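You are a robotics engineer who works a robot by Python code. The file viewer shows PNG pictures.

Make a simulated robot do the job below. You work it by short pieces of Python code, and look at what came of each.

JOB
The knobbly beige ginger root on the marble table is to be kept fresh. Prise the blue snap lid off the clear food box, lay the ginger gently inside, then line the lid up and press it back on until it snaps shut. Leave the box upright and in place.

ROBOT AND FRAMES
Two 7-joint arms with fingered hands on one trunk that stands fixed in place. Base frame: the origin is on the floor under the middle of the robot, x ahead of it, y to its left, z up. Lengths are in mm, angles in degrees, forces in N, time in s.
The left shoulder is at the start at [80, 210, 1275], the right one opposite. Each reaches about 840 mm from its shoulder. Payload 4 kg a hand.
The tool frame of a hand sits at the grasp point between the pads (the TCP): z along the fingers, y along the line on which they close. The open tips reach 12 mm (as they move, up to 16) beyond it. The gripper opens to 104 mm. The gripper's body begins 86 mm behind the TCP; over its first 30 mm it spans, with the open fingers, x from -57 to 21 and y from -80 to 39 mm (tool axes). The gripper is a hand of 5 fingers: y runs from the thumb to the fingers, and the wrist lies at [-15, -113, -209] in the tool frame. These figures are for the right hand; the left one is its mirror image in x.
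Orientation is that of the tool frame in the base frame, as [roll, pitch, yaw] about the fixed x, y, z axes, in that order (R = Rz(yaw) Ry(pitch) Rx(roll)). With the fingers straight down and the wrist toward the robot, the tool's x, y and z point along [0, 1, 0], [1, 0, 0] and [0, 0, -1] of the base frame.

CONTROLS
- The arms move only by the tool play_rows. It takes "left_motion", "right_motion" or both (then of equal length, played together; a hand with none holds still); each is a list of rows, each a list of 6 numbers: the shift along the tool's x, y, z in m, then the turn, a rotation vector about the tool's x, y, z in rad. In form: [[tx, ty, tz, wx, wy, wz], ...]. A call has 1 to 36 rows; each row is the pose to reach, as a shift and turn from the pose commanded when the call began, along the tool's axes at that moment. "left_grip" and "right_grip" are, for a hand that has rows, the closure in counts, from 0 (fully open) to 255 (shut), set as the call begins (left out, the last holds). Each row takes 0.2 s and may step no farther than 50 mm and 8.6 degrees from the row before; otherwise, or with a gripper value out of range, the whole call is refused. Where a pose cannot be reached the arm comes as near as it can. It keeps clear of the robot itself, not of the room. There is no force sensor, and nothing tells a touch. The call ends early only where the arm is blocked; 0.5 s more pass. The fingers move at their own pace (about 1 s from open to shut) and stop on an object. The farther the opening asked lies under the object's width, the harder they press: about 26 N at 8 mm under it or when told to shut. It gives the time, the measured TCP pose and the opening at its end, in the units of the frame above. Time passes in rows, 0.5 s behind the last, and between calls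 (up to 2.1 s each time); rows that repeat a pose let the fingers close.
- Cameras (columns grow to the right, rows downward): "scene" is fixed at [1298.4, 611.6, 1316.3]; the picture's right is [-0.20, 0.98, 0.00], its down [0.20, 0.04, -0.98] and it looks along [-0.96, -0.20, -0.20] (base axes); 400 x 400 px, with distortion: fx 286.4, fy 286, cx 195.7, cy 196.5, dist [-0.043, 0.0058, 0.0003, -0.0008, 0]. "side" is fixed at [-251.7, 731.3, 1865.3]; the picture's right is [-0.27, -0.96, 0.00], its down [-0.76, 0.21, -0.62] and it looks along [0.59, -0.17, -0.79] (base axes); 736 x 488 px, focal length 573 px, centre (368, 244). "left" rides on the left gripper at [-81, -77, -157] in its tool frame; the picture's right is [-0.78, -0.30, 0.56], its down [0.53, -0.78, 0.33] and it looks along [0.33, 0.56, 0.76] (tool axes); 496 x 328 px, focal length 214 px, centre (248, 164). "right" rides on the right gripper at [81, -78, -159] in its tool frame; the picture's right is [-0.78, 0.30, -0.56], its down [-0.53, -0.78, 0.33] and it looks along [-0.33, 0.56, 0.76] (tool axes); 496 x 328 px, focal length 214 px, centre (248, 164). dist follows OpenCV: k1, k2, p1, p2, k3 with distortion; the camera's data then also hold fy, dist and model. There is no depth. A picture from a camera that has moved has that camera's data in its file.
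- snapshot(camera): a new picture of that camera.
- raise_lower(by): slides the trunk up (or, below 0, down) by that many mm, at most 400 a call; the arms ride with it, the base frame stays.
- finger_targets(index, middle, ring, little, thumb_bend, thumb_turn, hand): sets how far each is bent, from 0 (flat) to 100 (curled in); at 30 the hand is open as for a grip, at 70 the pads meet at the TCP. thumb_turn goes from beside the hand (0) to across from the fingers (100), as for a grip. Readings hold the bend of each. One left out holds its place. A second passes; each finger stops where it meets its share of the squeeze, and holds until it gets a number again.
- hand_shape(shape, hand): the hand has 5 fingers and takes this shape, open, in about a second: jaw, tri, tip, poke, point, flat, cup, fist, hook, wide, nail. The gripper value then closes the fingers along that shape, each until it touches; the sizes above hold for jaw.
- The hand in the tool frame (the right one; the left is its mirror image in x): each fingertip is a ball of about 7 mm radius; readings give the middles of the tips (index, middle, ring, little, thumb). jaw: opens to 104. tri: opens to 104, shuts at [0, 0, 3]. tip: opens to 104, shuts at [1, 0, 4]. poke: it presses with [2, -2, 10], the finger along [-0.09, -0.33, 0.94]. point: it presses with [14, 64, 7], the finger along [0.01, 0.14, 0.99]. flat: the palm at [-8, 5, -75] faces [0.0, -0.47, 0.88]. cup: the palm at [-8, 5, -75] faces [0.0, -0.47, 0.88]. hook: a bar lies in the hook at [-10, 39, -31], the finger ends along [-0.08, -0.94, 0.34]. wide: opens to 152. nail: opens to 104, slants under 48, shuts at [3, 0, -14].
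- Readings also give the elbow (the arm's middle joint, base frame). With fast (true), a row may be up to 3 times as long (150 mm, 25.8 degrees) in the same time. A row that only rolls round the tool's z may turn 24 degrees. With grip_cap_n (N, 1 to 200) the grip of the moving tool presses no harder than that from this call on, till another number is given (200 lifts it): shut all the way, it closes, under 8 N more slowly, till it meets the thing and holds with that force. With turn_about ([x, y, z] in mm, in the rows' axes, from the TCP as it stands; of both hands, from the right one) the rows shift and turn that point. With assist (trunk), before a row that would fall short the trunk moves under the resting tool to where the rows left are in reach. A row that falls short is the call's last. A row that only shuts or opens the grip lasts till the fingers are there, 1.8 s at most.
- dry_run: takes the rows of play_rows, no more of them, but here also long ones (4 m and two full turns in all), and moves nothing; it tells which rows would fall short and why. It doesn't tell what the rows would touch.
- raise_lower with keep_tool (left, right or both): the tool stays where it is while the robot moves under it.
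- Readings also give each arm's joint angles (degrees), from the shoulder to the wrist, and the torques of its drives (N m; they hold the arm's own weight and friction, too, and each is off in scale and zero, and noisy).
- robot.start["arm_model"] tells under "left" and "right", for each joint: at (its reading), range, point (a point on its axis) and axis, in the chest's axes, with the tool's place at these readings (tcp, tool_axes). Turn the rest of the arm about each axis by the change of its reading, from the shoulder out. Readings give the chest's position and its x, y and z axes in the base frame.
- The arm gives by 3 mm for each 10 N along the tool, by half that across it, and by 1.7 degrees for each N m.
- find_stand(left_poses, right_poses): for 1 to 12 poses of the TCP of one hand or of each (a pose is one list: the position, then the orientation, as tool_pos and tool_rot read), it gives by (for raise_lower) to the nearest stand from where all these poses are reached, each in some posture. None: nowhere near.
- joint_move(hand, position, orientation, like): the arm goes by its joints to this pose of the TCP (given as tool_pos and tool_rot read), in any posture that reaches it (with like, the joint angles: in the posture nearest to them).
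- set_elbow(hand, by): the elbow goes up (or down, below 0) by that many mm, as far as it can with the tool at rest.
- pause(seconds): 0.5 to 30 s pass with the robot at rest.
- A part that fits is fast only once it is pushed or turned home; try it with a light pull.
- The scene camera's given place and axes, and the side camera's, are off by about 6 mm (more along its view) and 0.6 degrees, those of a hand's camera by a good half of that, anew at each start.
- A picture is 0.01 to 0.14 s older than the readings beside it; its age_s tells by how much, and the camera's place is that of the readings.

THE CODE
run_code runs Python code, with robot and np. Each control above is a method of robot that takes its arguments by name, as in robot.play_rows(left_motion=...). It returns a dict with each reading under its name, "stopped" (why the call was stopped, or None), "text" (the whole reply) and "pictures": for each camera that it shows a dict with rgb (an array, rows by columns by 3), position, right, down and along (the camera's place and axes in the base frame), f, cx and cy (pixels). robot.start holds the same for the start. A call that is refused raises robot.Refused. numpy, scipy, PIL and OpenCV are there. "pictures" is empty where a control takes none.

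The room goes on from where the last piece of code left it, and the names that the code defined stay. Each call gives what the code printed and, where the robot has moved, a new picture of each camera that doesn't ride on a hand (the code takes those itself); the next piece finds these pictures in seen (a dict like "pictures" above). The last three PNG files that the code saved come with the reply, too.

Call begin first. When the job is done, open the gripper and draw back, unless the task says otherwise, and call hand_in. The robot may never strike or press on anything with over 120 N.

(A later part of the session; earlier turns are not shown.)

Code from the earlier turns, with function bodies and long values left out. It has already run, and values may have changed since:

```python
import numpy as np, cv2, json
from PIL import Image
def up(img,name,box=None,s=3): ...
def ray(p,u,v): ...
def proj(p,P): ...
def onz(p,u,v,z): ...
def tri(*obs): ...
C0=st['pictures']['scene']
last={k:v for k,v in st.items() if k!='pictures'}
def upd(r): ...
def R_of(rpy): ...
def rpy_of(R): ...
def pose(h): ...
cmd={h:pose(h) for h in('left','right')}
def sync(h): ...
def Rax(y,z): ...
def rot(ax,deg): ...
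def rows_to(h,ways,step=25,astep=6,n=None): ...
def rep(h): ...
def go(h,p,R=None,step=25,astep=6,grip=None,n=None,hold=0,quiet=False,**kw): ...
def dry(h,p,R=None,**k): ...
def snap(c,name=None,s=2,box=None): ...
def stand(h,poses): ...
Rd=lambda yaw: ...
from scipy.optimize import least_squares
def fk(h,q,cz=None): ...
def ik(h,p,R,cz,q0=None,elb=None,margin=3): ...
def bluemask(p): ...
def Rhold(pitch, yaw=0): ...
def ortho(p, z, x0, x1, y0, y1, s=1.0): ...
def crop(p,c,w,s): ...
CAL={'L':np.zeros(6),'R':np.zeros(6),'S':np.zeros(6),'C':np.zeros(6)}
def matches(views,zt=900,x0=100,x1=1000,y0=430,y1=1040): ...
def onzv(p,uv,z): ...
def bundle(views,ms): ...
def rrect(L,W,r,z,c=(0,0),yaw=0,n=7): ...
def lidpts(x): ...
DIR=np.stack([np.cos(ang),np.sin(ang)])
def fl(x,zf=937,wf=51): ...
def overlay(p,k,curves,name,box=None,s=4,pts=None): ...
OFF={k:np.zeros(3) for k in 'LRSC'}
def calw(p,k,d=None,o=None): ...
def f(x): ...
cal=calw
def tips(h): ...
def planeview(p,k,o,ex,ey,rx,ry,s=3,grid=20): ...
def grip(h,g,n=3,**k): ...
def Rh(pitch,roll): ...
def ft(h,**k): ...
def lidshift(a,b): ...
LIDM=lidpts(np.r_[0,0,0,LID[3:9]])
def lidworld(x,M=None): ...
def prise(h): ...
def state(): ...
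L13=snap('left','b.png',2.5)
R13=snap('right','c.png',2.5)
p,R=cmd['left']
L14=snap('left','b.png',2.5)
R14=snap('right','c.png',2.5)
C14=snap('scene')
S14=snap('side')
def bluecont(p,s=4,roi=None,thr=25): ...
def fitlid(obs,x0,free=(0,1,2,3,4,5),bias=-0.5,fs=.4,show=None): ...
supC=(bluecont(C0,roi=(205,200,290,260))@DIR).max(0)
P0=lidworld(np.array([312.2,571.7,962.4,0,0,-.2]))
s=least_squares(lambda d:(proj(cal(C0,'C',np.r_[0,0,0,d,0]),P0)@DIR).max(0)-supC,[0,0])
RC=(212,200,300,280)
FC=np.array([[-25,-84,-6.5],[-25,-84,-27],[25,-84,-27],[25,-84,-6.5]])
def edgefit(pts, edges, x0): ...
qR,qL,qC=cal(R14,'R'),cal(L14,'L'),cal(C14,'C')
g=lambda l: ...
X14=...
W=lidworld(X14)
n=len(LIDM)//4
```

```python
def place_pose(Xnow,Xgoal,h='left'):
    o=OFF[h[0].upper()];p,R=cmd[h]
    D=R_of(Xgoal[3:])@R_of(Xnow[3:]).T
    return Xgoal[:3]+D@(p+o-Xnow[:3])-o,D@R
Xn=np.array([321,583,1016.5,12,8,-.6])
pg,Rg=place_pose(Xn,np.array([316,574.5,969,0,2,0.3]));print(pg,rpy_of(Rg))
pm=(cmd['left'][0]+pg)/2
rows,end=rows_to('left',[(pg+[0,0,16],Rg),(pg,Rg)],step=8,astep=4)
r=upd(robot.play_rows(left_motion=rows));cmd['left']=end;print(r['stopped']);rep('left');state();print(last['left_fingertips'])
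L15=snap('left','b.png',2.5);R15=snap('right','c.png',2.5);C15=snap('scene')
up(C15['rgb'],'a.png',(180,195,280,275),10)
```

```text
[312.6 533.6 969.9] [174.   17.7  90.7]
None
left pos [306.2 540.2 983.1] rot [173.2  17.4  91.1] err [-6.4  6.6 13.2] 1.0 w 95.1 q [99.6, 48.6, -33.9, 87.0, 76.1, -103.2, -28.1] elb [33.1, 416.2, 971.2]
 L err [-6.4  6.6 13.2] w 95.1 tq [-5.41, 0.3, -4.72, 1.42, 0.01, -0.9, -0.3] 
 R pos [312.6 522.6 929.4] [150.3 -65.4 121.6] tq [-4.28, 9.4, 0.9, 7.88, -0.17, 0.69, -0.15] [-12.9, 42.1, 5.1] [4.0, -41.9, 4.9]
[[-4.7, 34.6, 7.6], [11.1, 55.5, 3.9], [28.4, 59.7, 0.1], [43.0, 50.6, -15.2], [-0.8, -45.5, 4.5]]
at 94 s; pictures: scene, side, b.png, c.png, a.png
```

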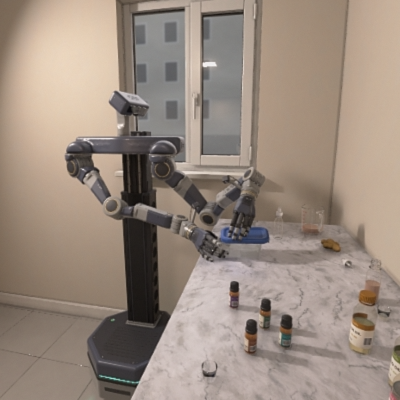

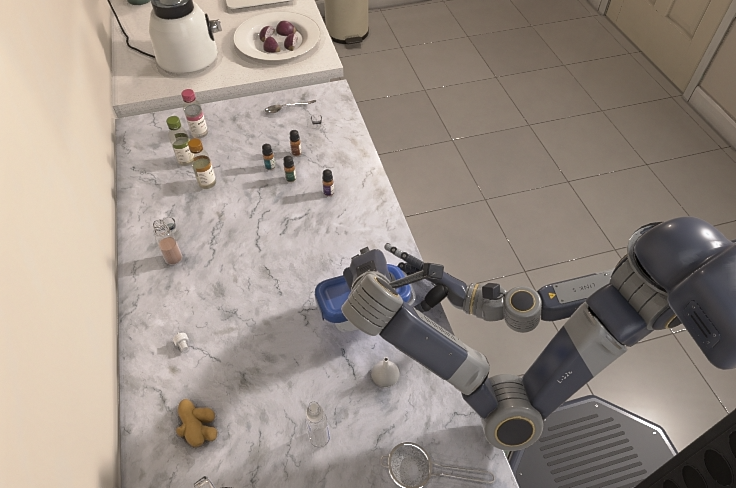

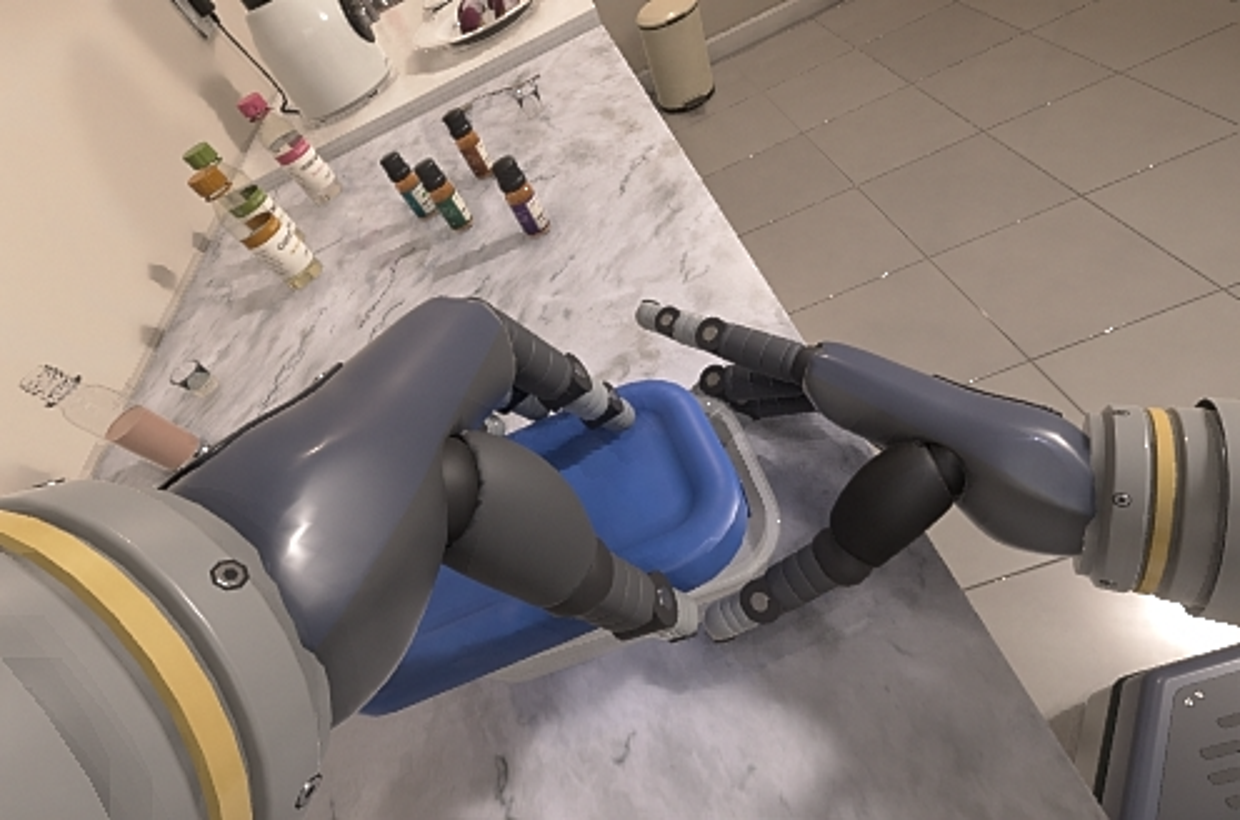

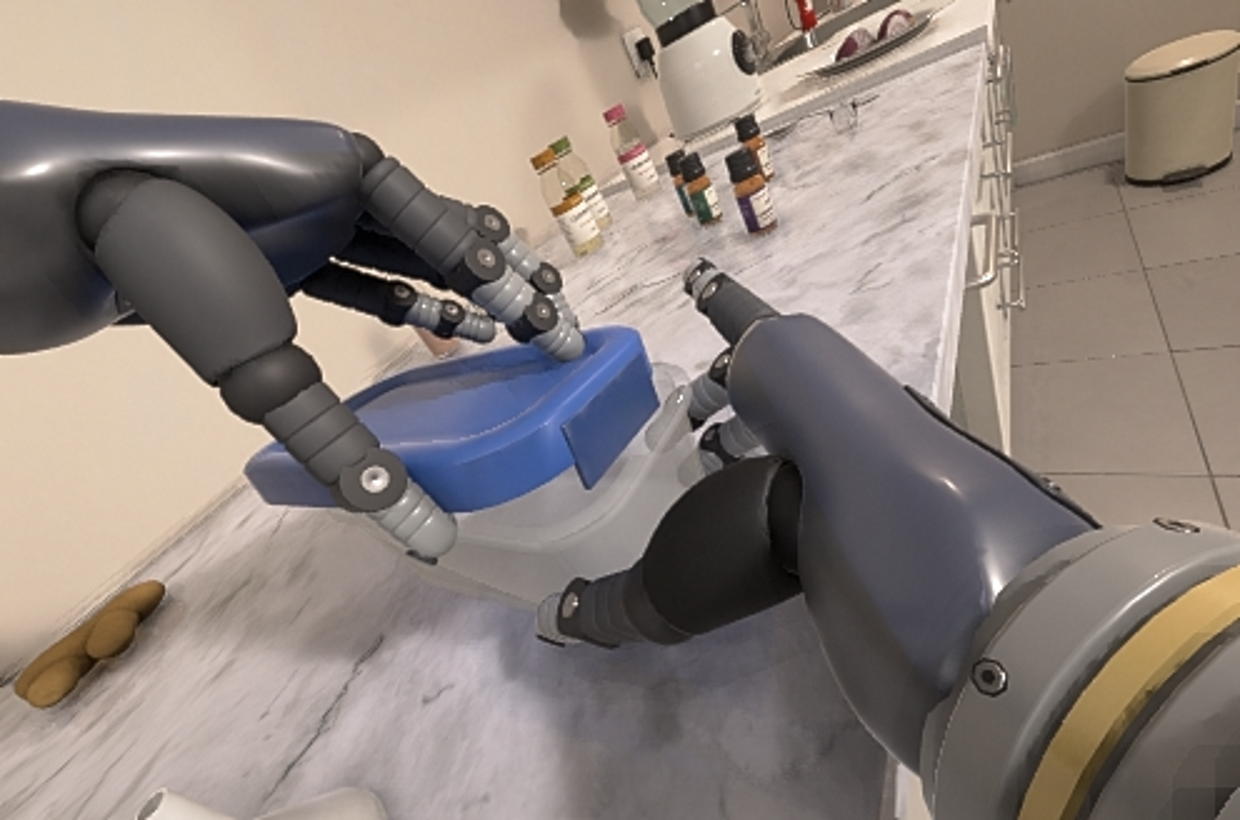

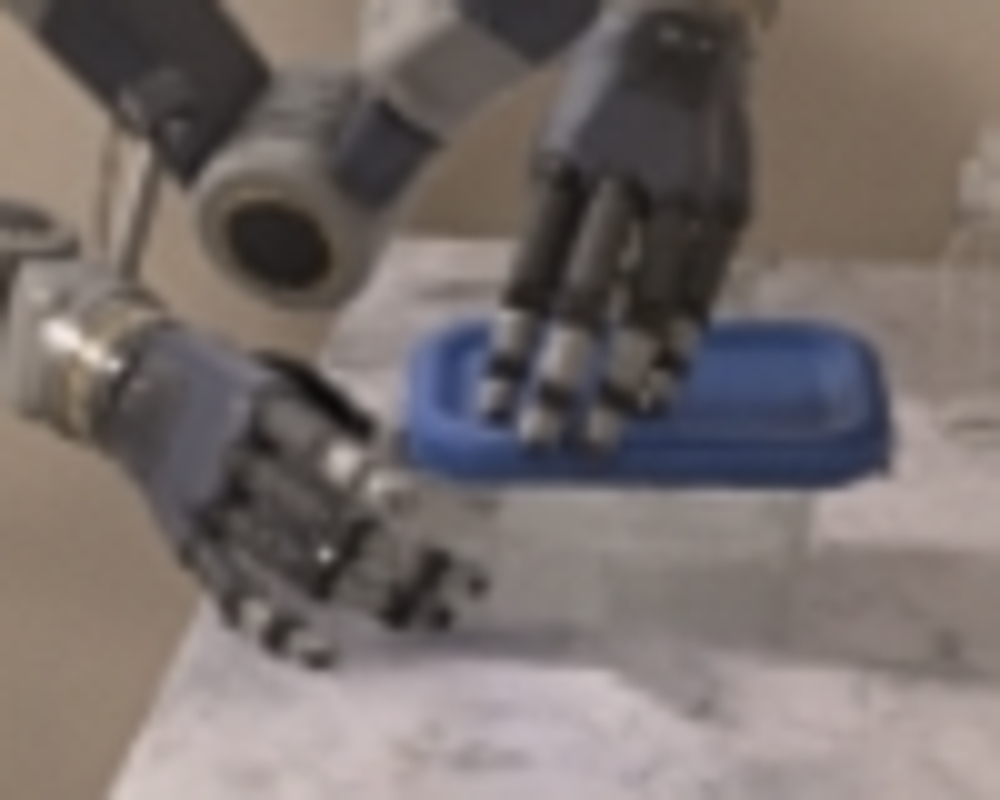

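```python
print(last['left_bend'])
ft('left',thumb_bend=25)
p,R=pose('left')
go('left',p+[0,3,10],cmd['left'][1],n=2)
go('left',p+[0,12,45],cmd['left'][1],n=4)
state()
go('left',[358,620,1100],Rd(0))
L16=snap('left','b.png',2.5);R16=snap('right','c.png',2.5);C16=snap('scene');S16=snap('side')
up(C16['rgb'],'a.png',(180,195,280,275),10)
```

```text
[43.0, 33.0, 29.0, 37.0, 35.0, 98.0]
[44.0, 32.0, 29.0, 37.0, 34.0, 98.0] [[-4.6, 37.0, 6.7], [11.7, 56.6, 4.0], [29.3, 61.1, -0.2], [43.0, 50.6, -15.2], [1.9, -56.7, 3.1]] 79.2 None
left pos [313.  538.6 994. ] rot [174.3  17.7  90.6] err [ 0.6 -0.1  1.1] 0.3 w 81.3 q [98.3, 50.8, -33.2, 86.4, 77.0, -104.5, -26.4] elb [36.4, 428.9, 982.2]
left pos [ 312.3  547.2 1027.9] rot [174.3  17.7  90.6] err [-0.1 -0.5  0. ] 0.3 w 84.0 q [96.6, 56.3, -30.7, 84.1, 79.4, -106.8, -23.6] elb [41.1, 444.5, 1002.8]
 L err [-0.1 -0.5  0. ] w 84.0 tq [0.85, 11.7, 2.98, 3.81, 0.85, 0.84, -0.15] 
 R pos [312.5 524.4 928.1] [151.  -65.3 121. ] tq [-0.38, 9.05, 1.41, 5.92, -0.09, 0.15, -0.03] [-12.8, 42.1, 6.4] [4.0, -43.5, 4.7]
left pos [ 359.4  619.7 1099.9] rot [-179.8    0.    89.9] err [ 1.4 -0.3 -0.1] 0.2 w 84.0 q [87.9, 76.8, -34.0, 69.5, 72.2, -102.5, -31.0] elb [80.0, 496.9, 1097.5]
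at 99 s; pictures: scene, side, b.png, c.png, a.png
```

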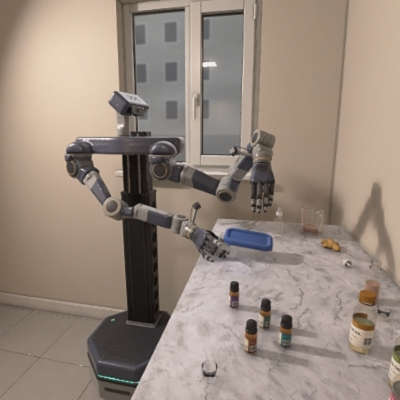

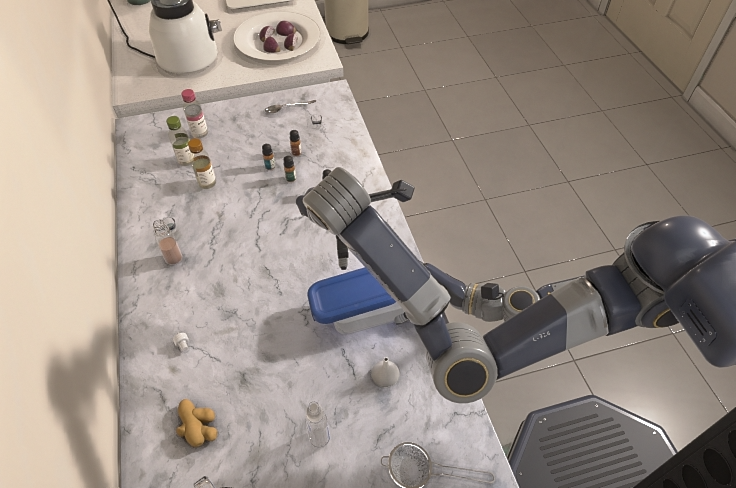

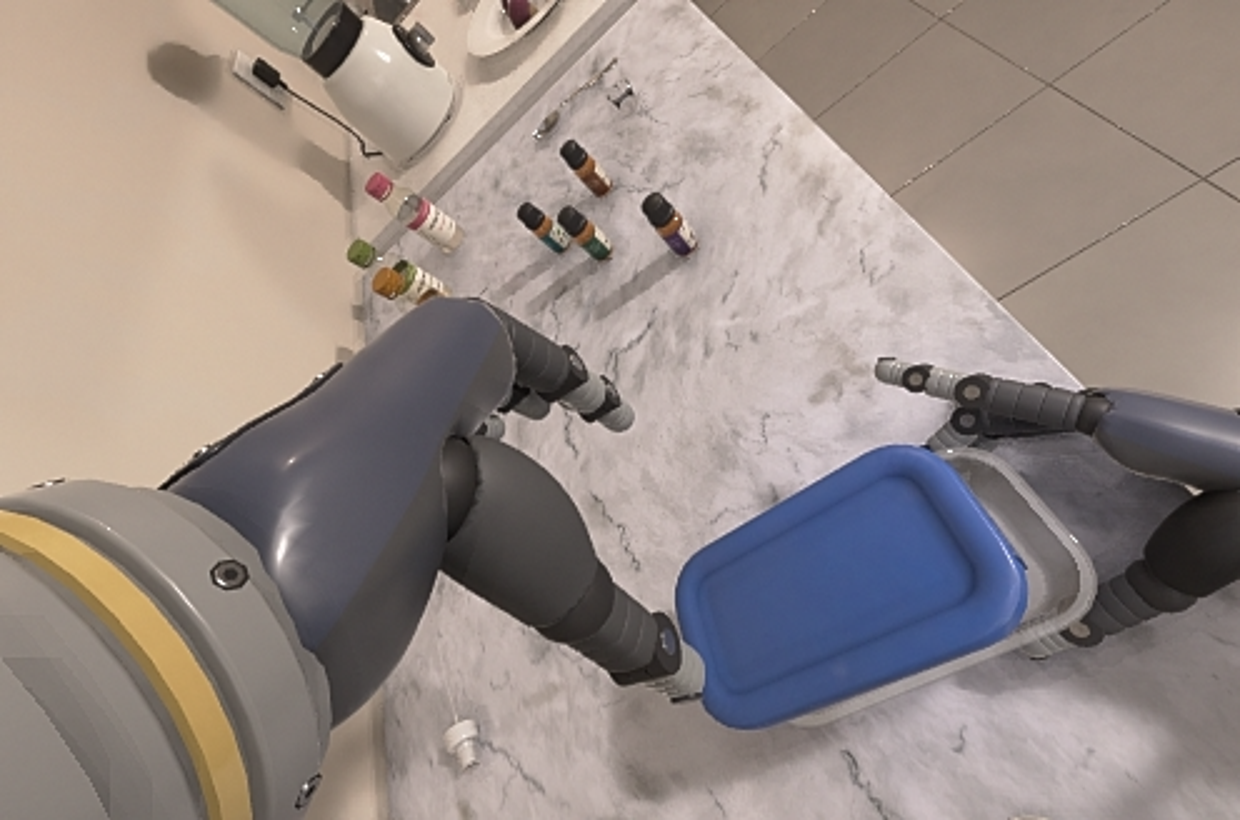

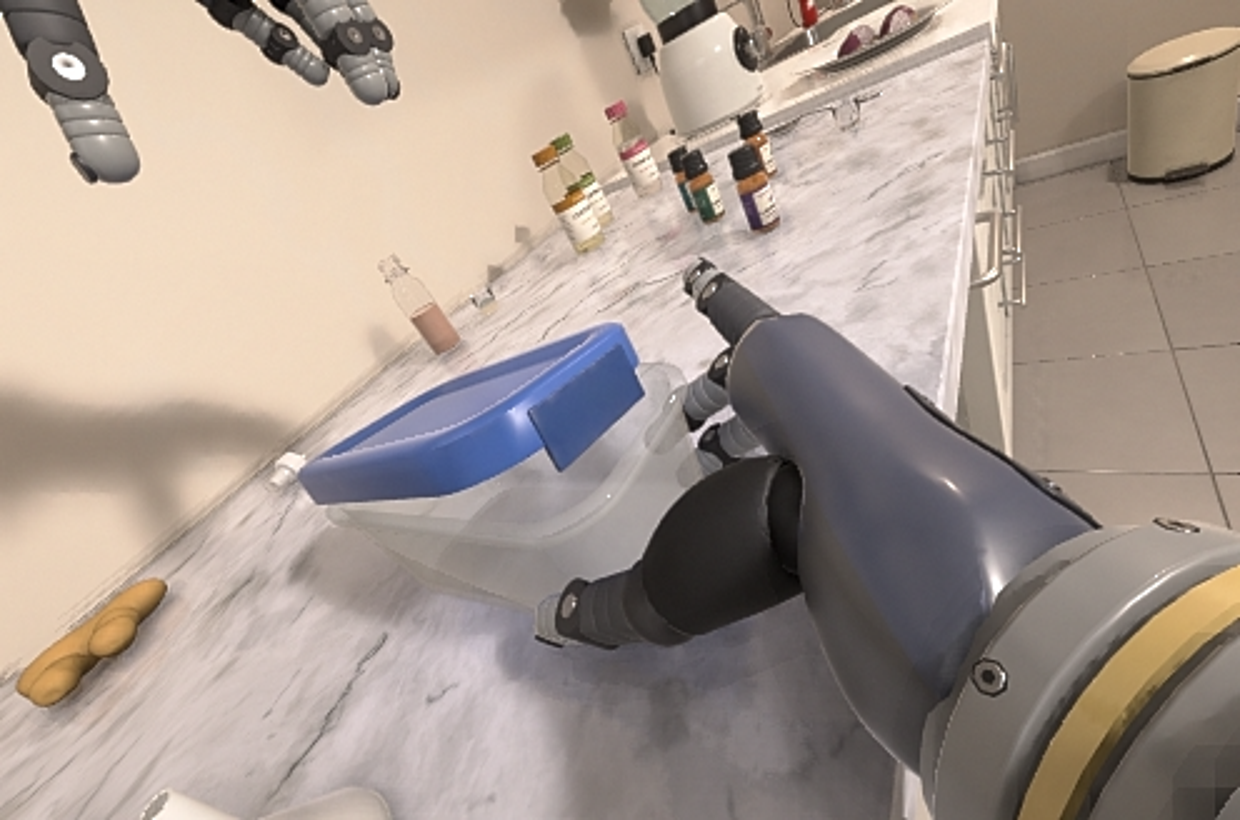

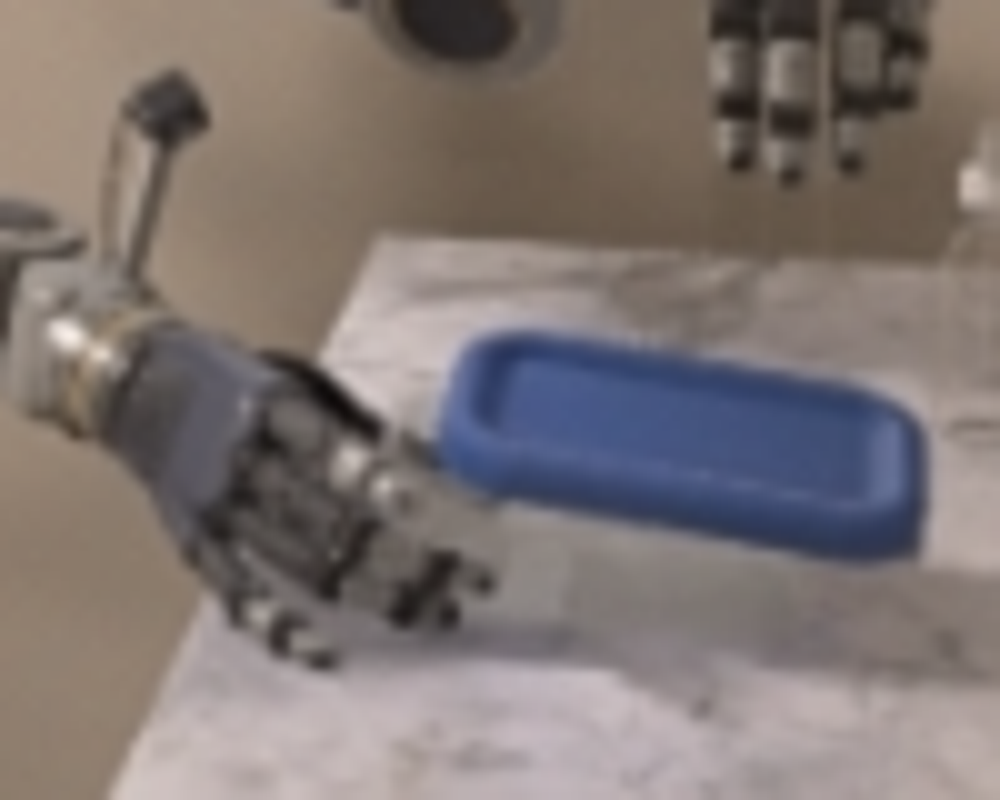

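```python
def bluecont(p,s=4,roi=None,thr=22):
    a=cv2.resize(p['rgb'].astype(np.float32),None,fx=s,fy=s,interpolation=cv2.INTER_CUBIC)
    b=(a[...,2]-a[...,0]);m=(b>thr)
    if roi is not None:
        mm=np.zeros_like(m);mm[roi[1]*s:roi[3]*s,roi[0]*s:roi[2]*s]=1;m&=mm
    m=cv2.morphologyEx(m.astype(np.uint8),cv2.MORPH_OPEN,np.ones((5,5),np.uint8))
    n,l,stt,c=cv2.connectedComponentsWithStats(m);ar=stt[1:,4]
    keep=[i+1 for i in range(len(ar)) if ar[i]>0.06*ar.max() and np.percentile(b[l==i+1],80)>45]
    cs=cv2.findContours(np.isin(l,keep).astype(np.uint8),cv2.RETR_EXTERNAL,cv2.CHAIN_APPROX_NONE)[0]
    return (np.vstack([c[:,0] for c in cs])+.5)/s-.5
supC=(bluecont(C0,roi=(205,200,290,260),thr=10)@DIR).max(0)
s=least_squares(lambda d:(proj(cal(C0,'C',np.r_[0,0,0,d[:2],0]),P0)@DIR).max(0)-supC+d[2],[0,0,0]);CAL['C']=np.r_[0,0,0,s.x[:2],0];print(s.x,np.abs(s.fun).mean())
X16=fitlid([(R16,'R',(40,100,280,300)),(L16,'L',(220,140,440,328)),(S16,'S',(280,200,430,340))],[324,596,975,-6,6,0],show='a.png')
W=lidworld(X16);n=len(LIDM)//4
overlay(C16,'C',[W[:n],W[3*n:4*n]],'b.png',(205,205,290,275),8)
```

```text
[-0.6  0.4 -0.9] 0.3740334100625229
lid [326.  601.9 971.   -7.4   9.7  -2. ] med 0.4
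at 99 s; pictures: a.png, b.png
```

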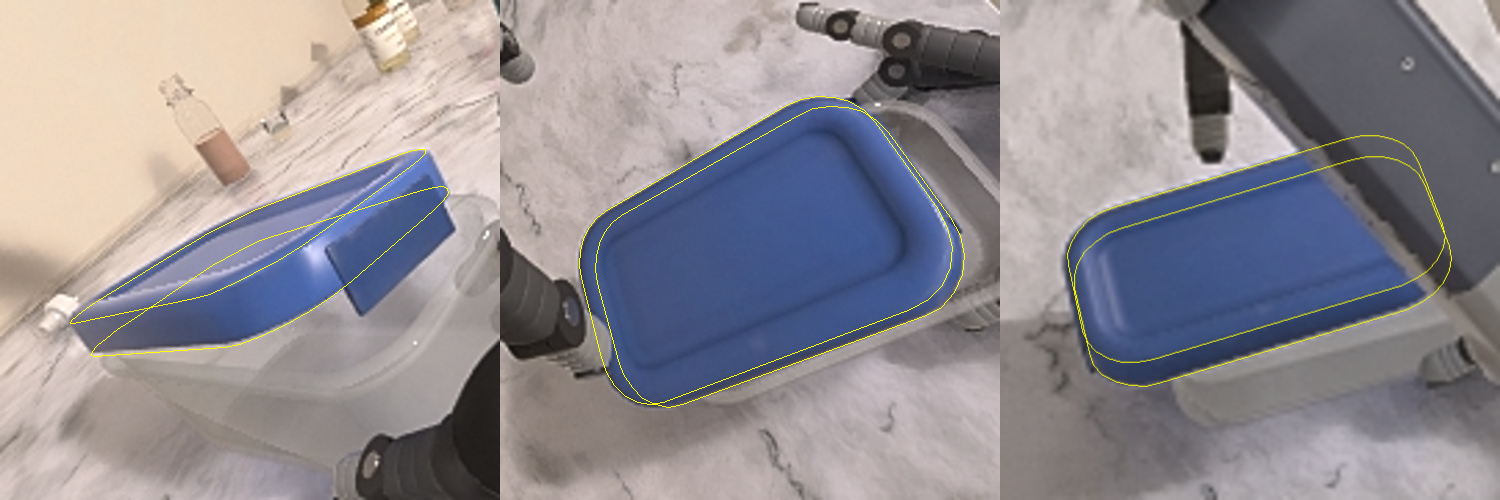

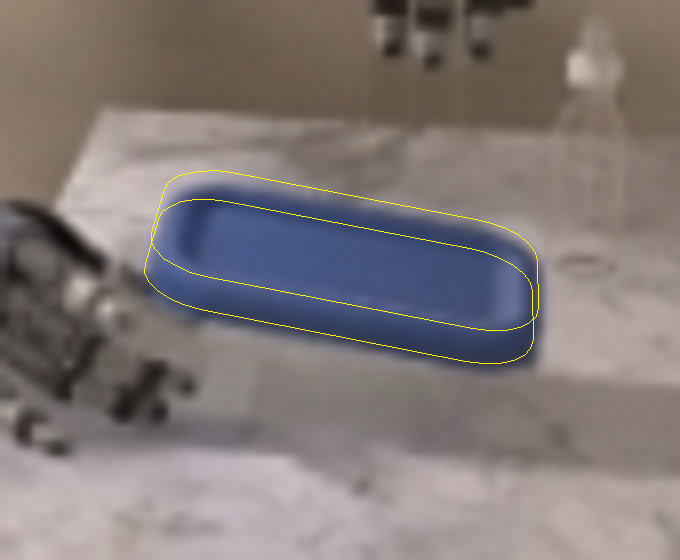

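```python
def lidgrip(X,depth=6,dy=-5,up_=0):
    Rl=R_of(X[3:]);return X[:3]+Rl@[0,dy,-depth+up_]-OFF['L'],Rl@Rd(0)
r=upd(robot.hand_shape(shape='wide',hand='left'))
grip('left',45,n=3)
go('left',*lidgrip(X16,up_=50))
r=upd(robot.set_elbow(hand='left',by=40));rep('left')
go('left',*lidgrip(X16,depth=7),step=8)
print((tips('left')-X16[:3])@R_of(X16[3:]))
L17=snap('left','b.png',2.5);R17=snap('right','c.png',2.5);C17=snap('scene')
up(C17['rgb'],'a.png',(190,195,290,275),10)
```

```text
left pos [ 359.5  619.7 1100.1] rot [-179.9    0.    89.9] err [ 1.5 -0.3  0.1] 0.1 w 125.6 q [87.9, 76.7, -34.0, 69.6, 72.2, -102.4, -30.9] elb [80.0, 496.9, 1097.5]
[25.0, 24.0, 23.0, 16.0, 0.0, 100.0] [[-6.2, 68.9, -4.1], [10.9, 69.2, -2.1], [27.3, 71.4, -7.1], [42.6, 66.9, -27.4], [-0.4, -69.3, -3.8]]
left pos [ 335.6  602.9 1012.9] rot [-170.1    7.3   89. ] err [ 2.3 -0.7 -0.1] 0.3 w 125.0 q [89.2, 69.2, -40.3, 68.7, 70.2, -105.3, -32.9] elb [70.3, 486.4, 1062.4]
left pos [ 335.7  602.8 1013.1] rot [-170.     7.3   89. ] err [ 2.4 -0.8  0.1] 0.4 w 125.0 q [95.8, 76.4, -56.3, 68.6, 84.5, -96.0, -30.7] elb [33.9, 494.3, 1103.5]
left pos [325.3 597.9 962.9] rot [-170.     7.3   89. ] err [ 0.7  0.6 -0.2] 0.4 w 125.0 q [99.0, 69.7, -59.5, 72.2, 81.4, -92.3, -32.8] elb [23.4, 483.3, 1075.4]
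[[ 69.6 -10.9  -3.2]
 [ 70.    6.2  -5.2]
 [ 72.3  22.6  -0.2]
 [ 67.9  37.9  20.2]
 [-68.5  -4.5  -2.9]]
at 105 s; pictures: scene, side, b.png, c.png, a.png
```

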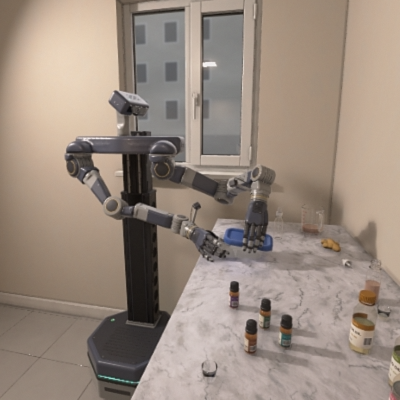

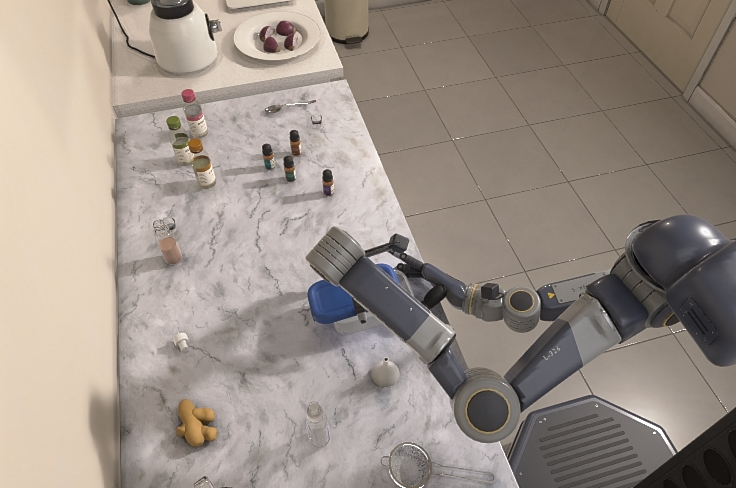

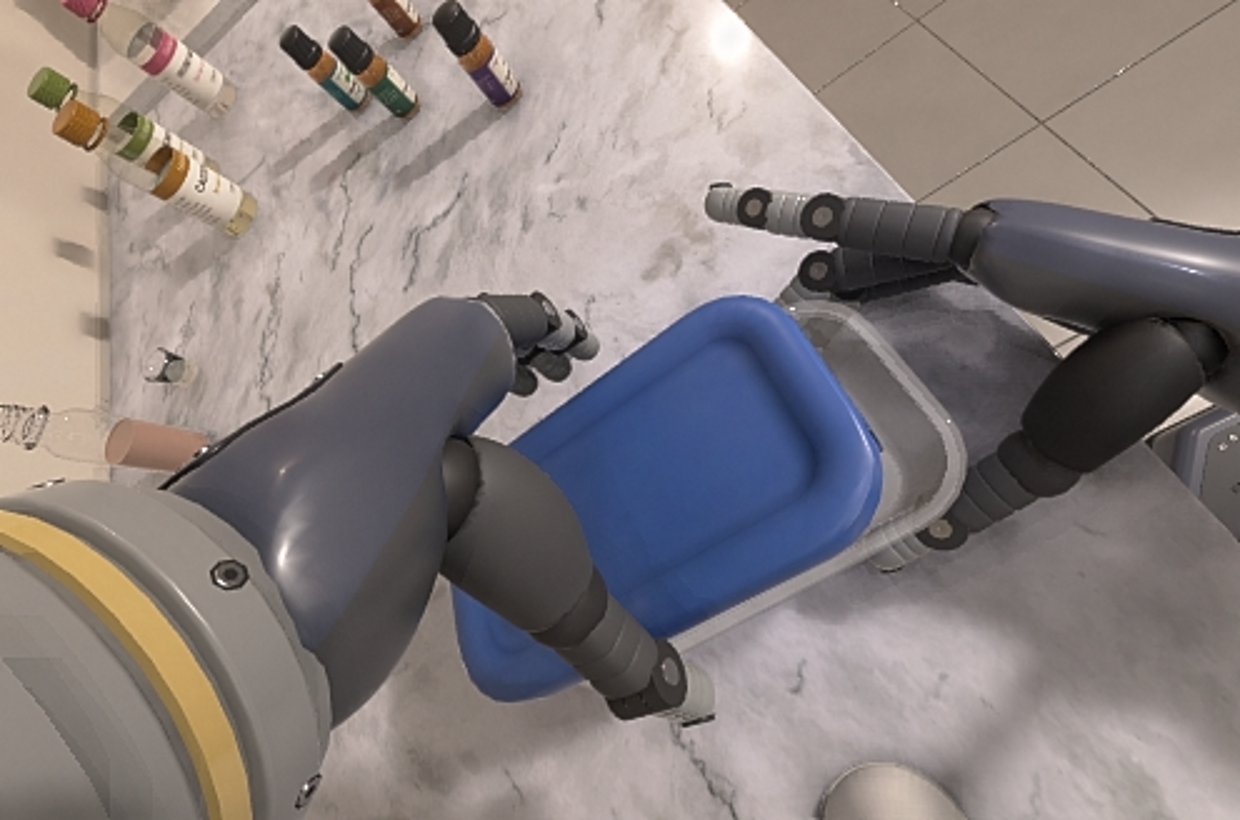

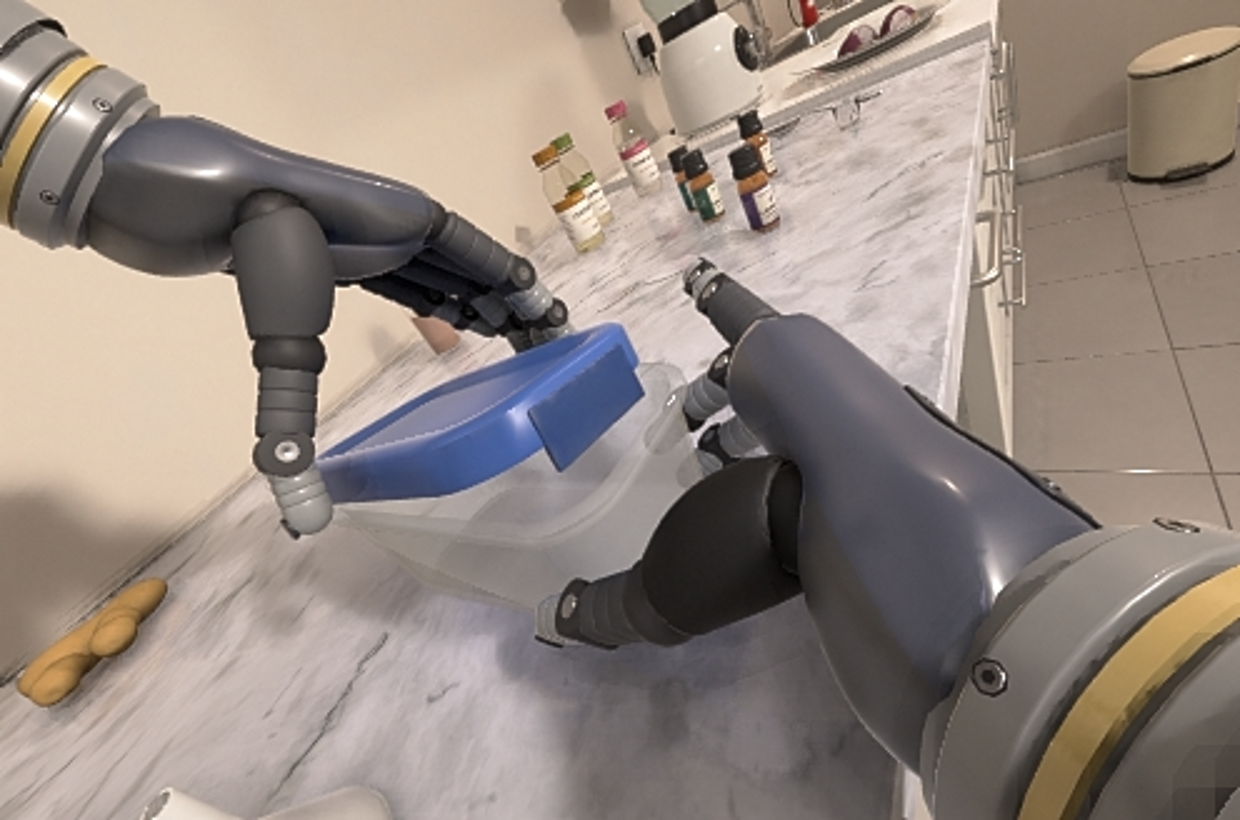

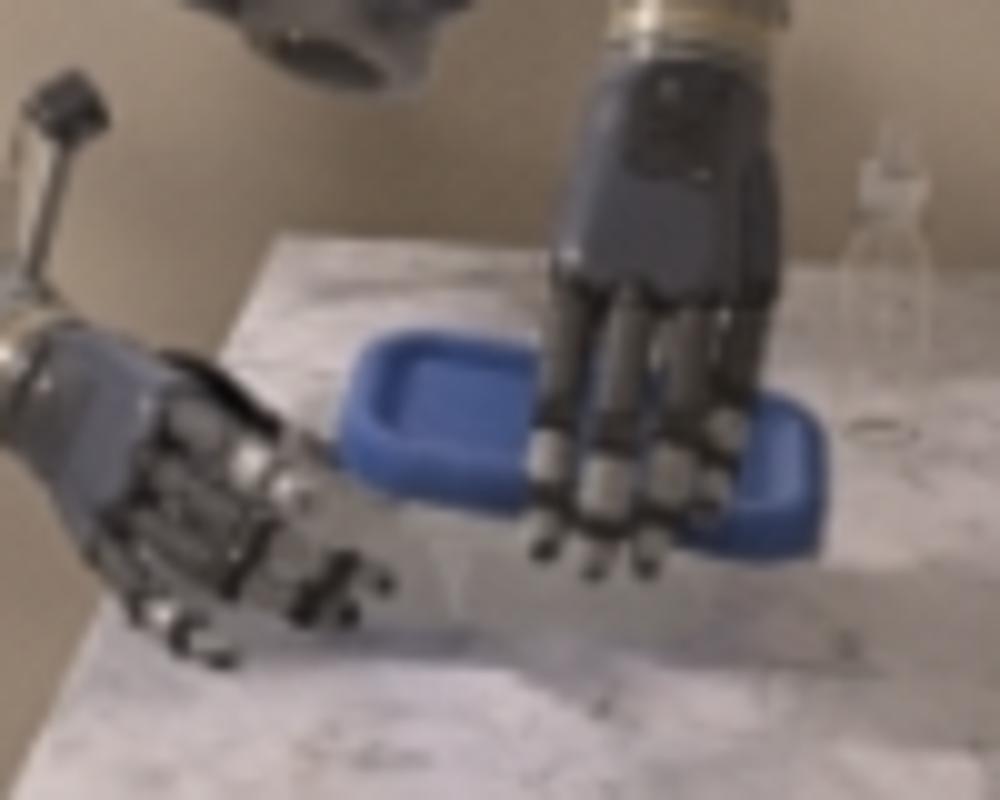

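```python
grip('left',255,n=9,grip_cap_n=7)
grip('left',255,n=4)
print((tips('left')-X16[:3])@R_of(X16[3:]))
R18=snap('right','a.png',2.5)
p,R=cmd['left'];go('left',p+[0,0,12],R,n=3);print(last['left_fingertips'])
L19=snap('left','b.png',2.5);R19=snap('right','c.png',2.5);C19=snap('scene');S19=snap('side')
```

```text
left pos [324.3 596.7 964.5] rot [-170.     7.3   88.9] err [-0.3 -0.6  1.4] 0.4 w 98.2 q [98.9, 69.9, -59.4, 72.2, 81.5, -92.4, -32.7] elb [20.9, 482.1, 1075.2]
[30.0, 36.0, 36.0, 38.0, 19.0, 98.0] [[-6.0, 58.1, 3.2], [10.5, 51.9, 3.8], [27.7, 52.2, 0.1], [42.9, 49.9, -15.0], [1.5, -62.5, 0.7]]
left pos [324.3 596.7 964.3] rot [-170.     7.3   89. ] err [-0.3 -0.6  1.2] 0.4 w 100.1 q [98.9, 69.8, -59.4, 72.2, 81.5, -92.4, -32.6] elb [20.9, 482.1, 1075.2]
[30.0, 36.0, 36.0, 38.0, 25.0, 98.0] [[-6.0, 58.1, 3.2], [10.5, 51.9, 3.8], [27.7, 52.2, 0.1], [42.9, 49.9, -15.0], [1.6, -61.1, 0.6]]
[[ 57.6 -12.   -9.4]
 [ 51.5   4.5 -10. ]
 [ 51.9  21.7  -6.2]
 [ 49.7  36.9   8.9]
 [-61.5  -3.9  -6.3]]
left pos [326.8 596.7 974.7] rot [-170.     7.3   89. ] err [ 2.2 -0.6 -0.4] 0.4 w 100.3 q [98.5, 71.0, -58.5, 72.2, 82.0, -93.5, -32.0] elb [21.8, 483.6, 1078.5]
[[-6.0, 58.1, 3.2], [10.5, 51.9, 3.8], [27.7, 51.8, 1.3], [42.9, 49.9, -15.0], [0.1, -61.2, 2.1]]
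at 110 s; pictures: scene, side, a.png, b.png, c.png
```

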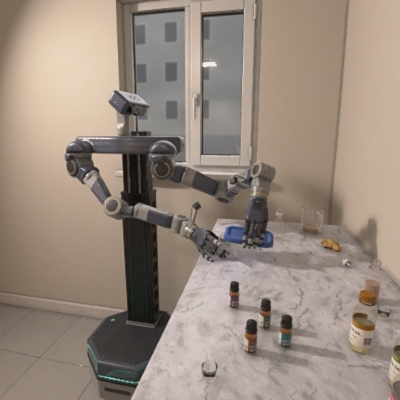

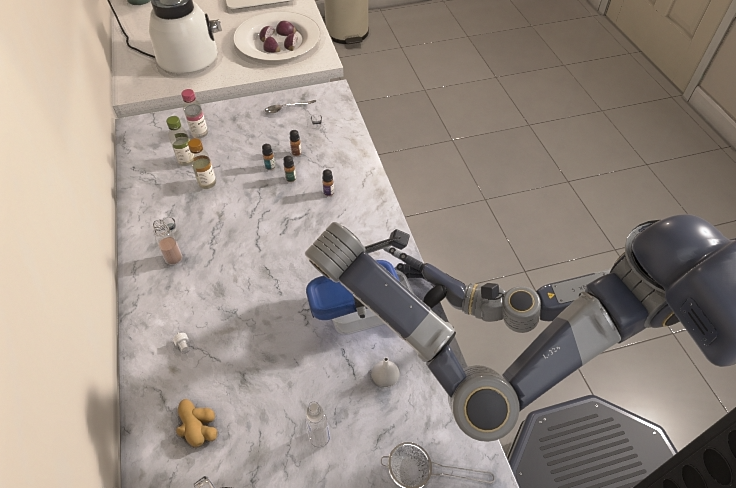

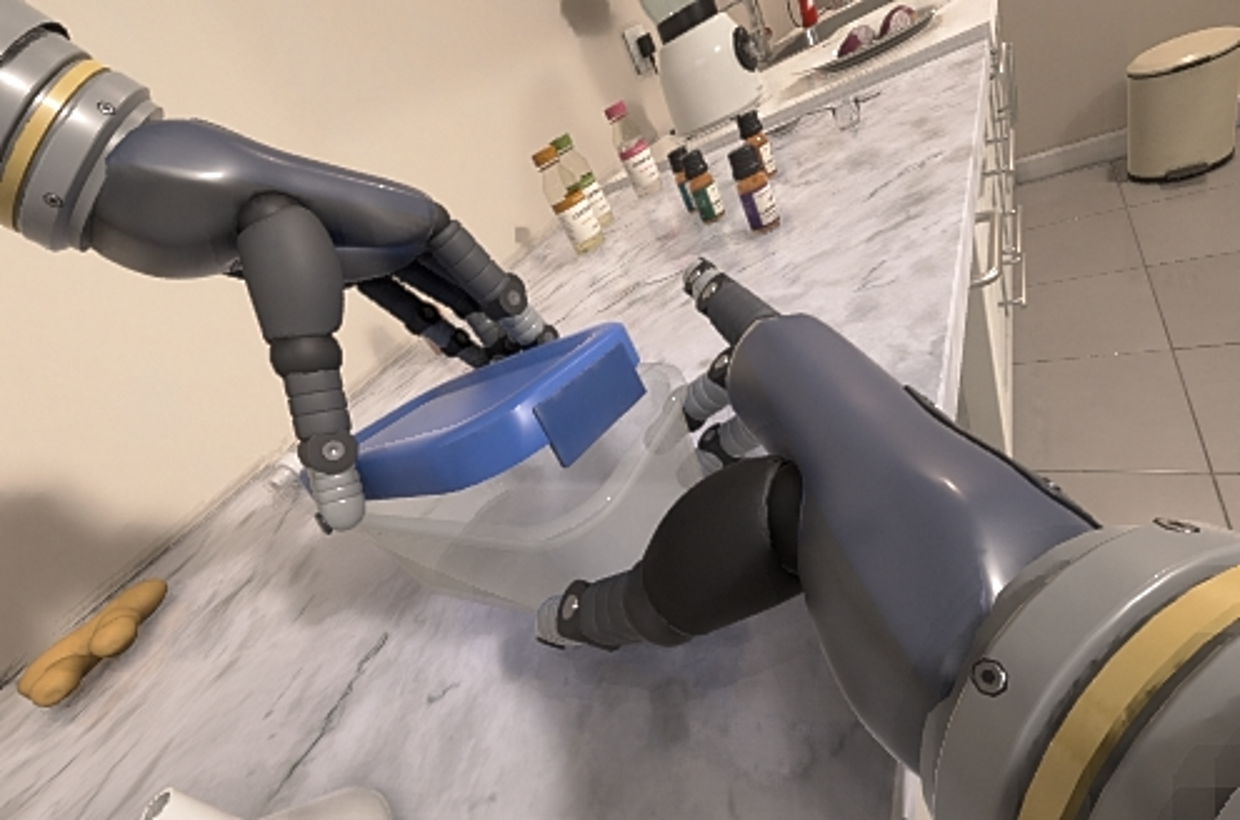

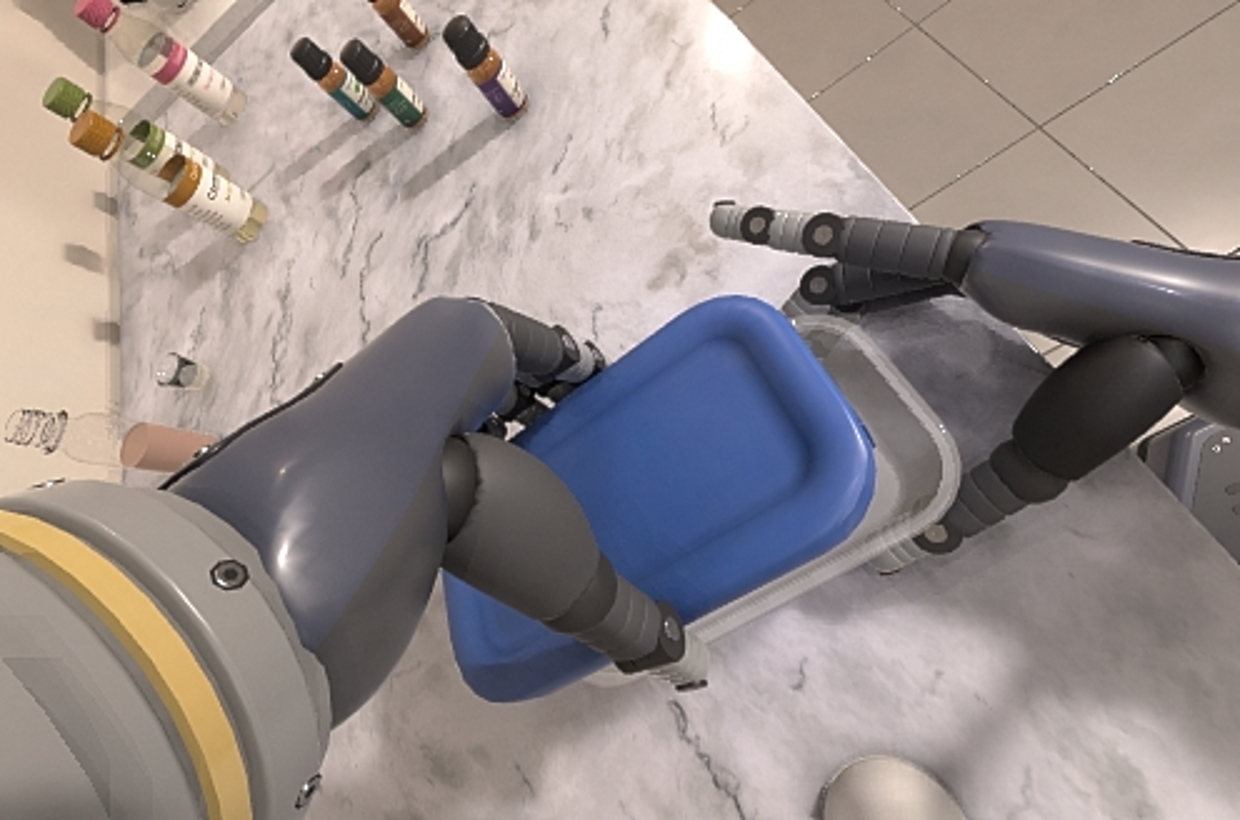

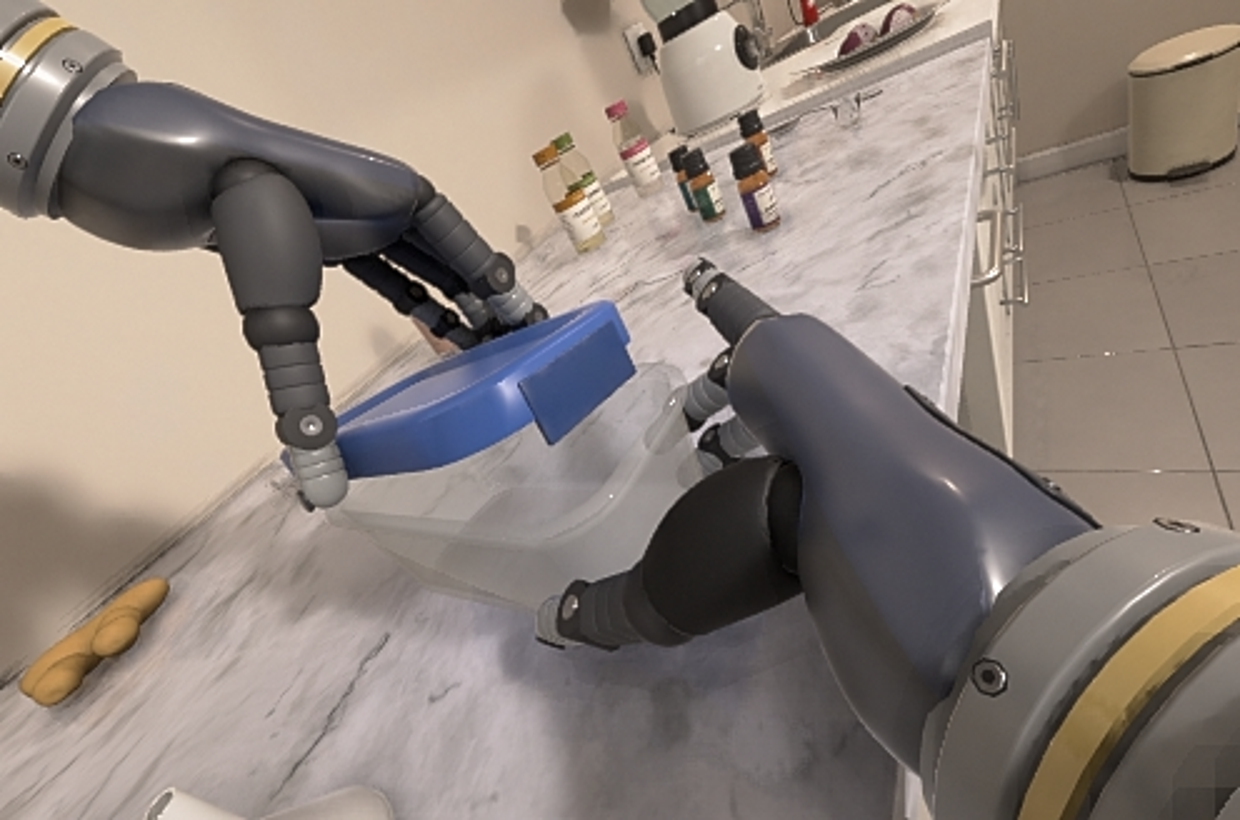

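```python
p,R=cmd['left']
go('left',[328,602,1005],Rd(0),step=10,astep=3,quiet=True)
go('left',[455,660,1000],Rd(0),step=22,quiet=True)
go('left',[455,660,935],Rd(0),step=16)
print(last['left_fingertips'])
L20=snap('left','b.png',2.5);R20=snap('right','c.png',2.5);C20=snap('scene');S20=snap('side')
up(C20['rgb'],'a.png',(210,210,310,290),10)
```

```text
left pos [456.6 659.9 934. ] rot [-179.7    0.2   89.6] err [ 1.6 -0.1 -1. ] 0.5 w 101.1 q [78.1, 69.2, -48.2, 47.8, 71.1, -75.9, -44.3] elb [121.1, 482.0, 1065.3]
[[-6.0, 58.1, 3.2], [10.5, 51.7, 3.5], [26.7, 51.9, 1.7], [43.2, 51.1, -15.2], [0.1, -59.5, 1.4]]
at 115 s; pictures: scene, side, b.png, c.png, a.png
```

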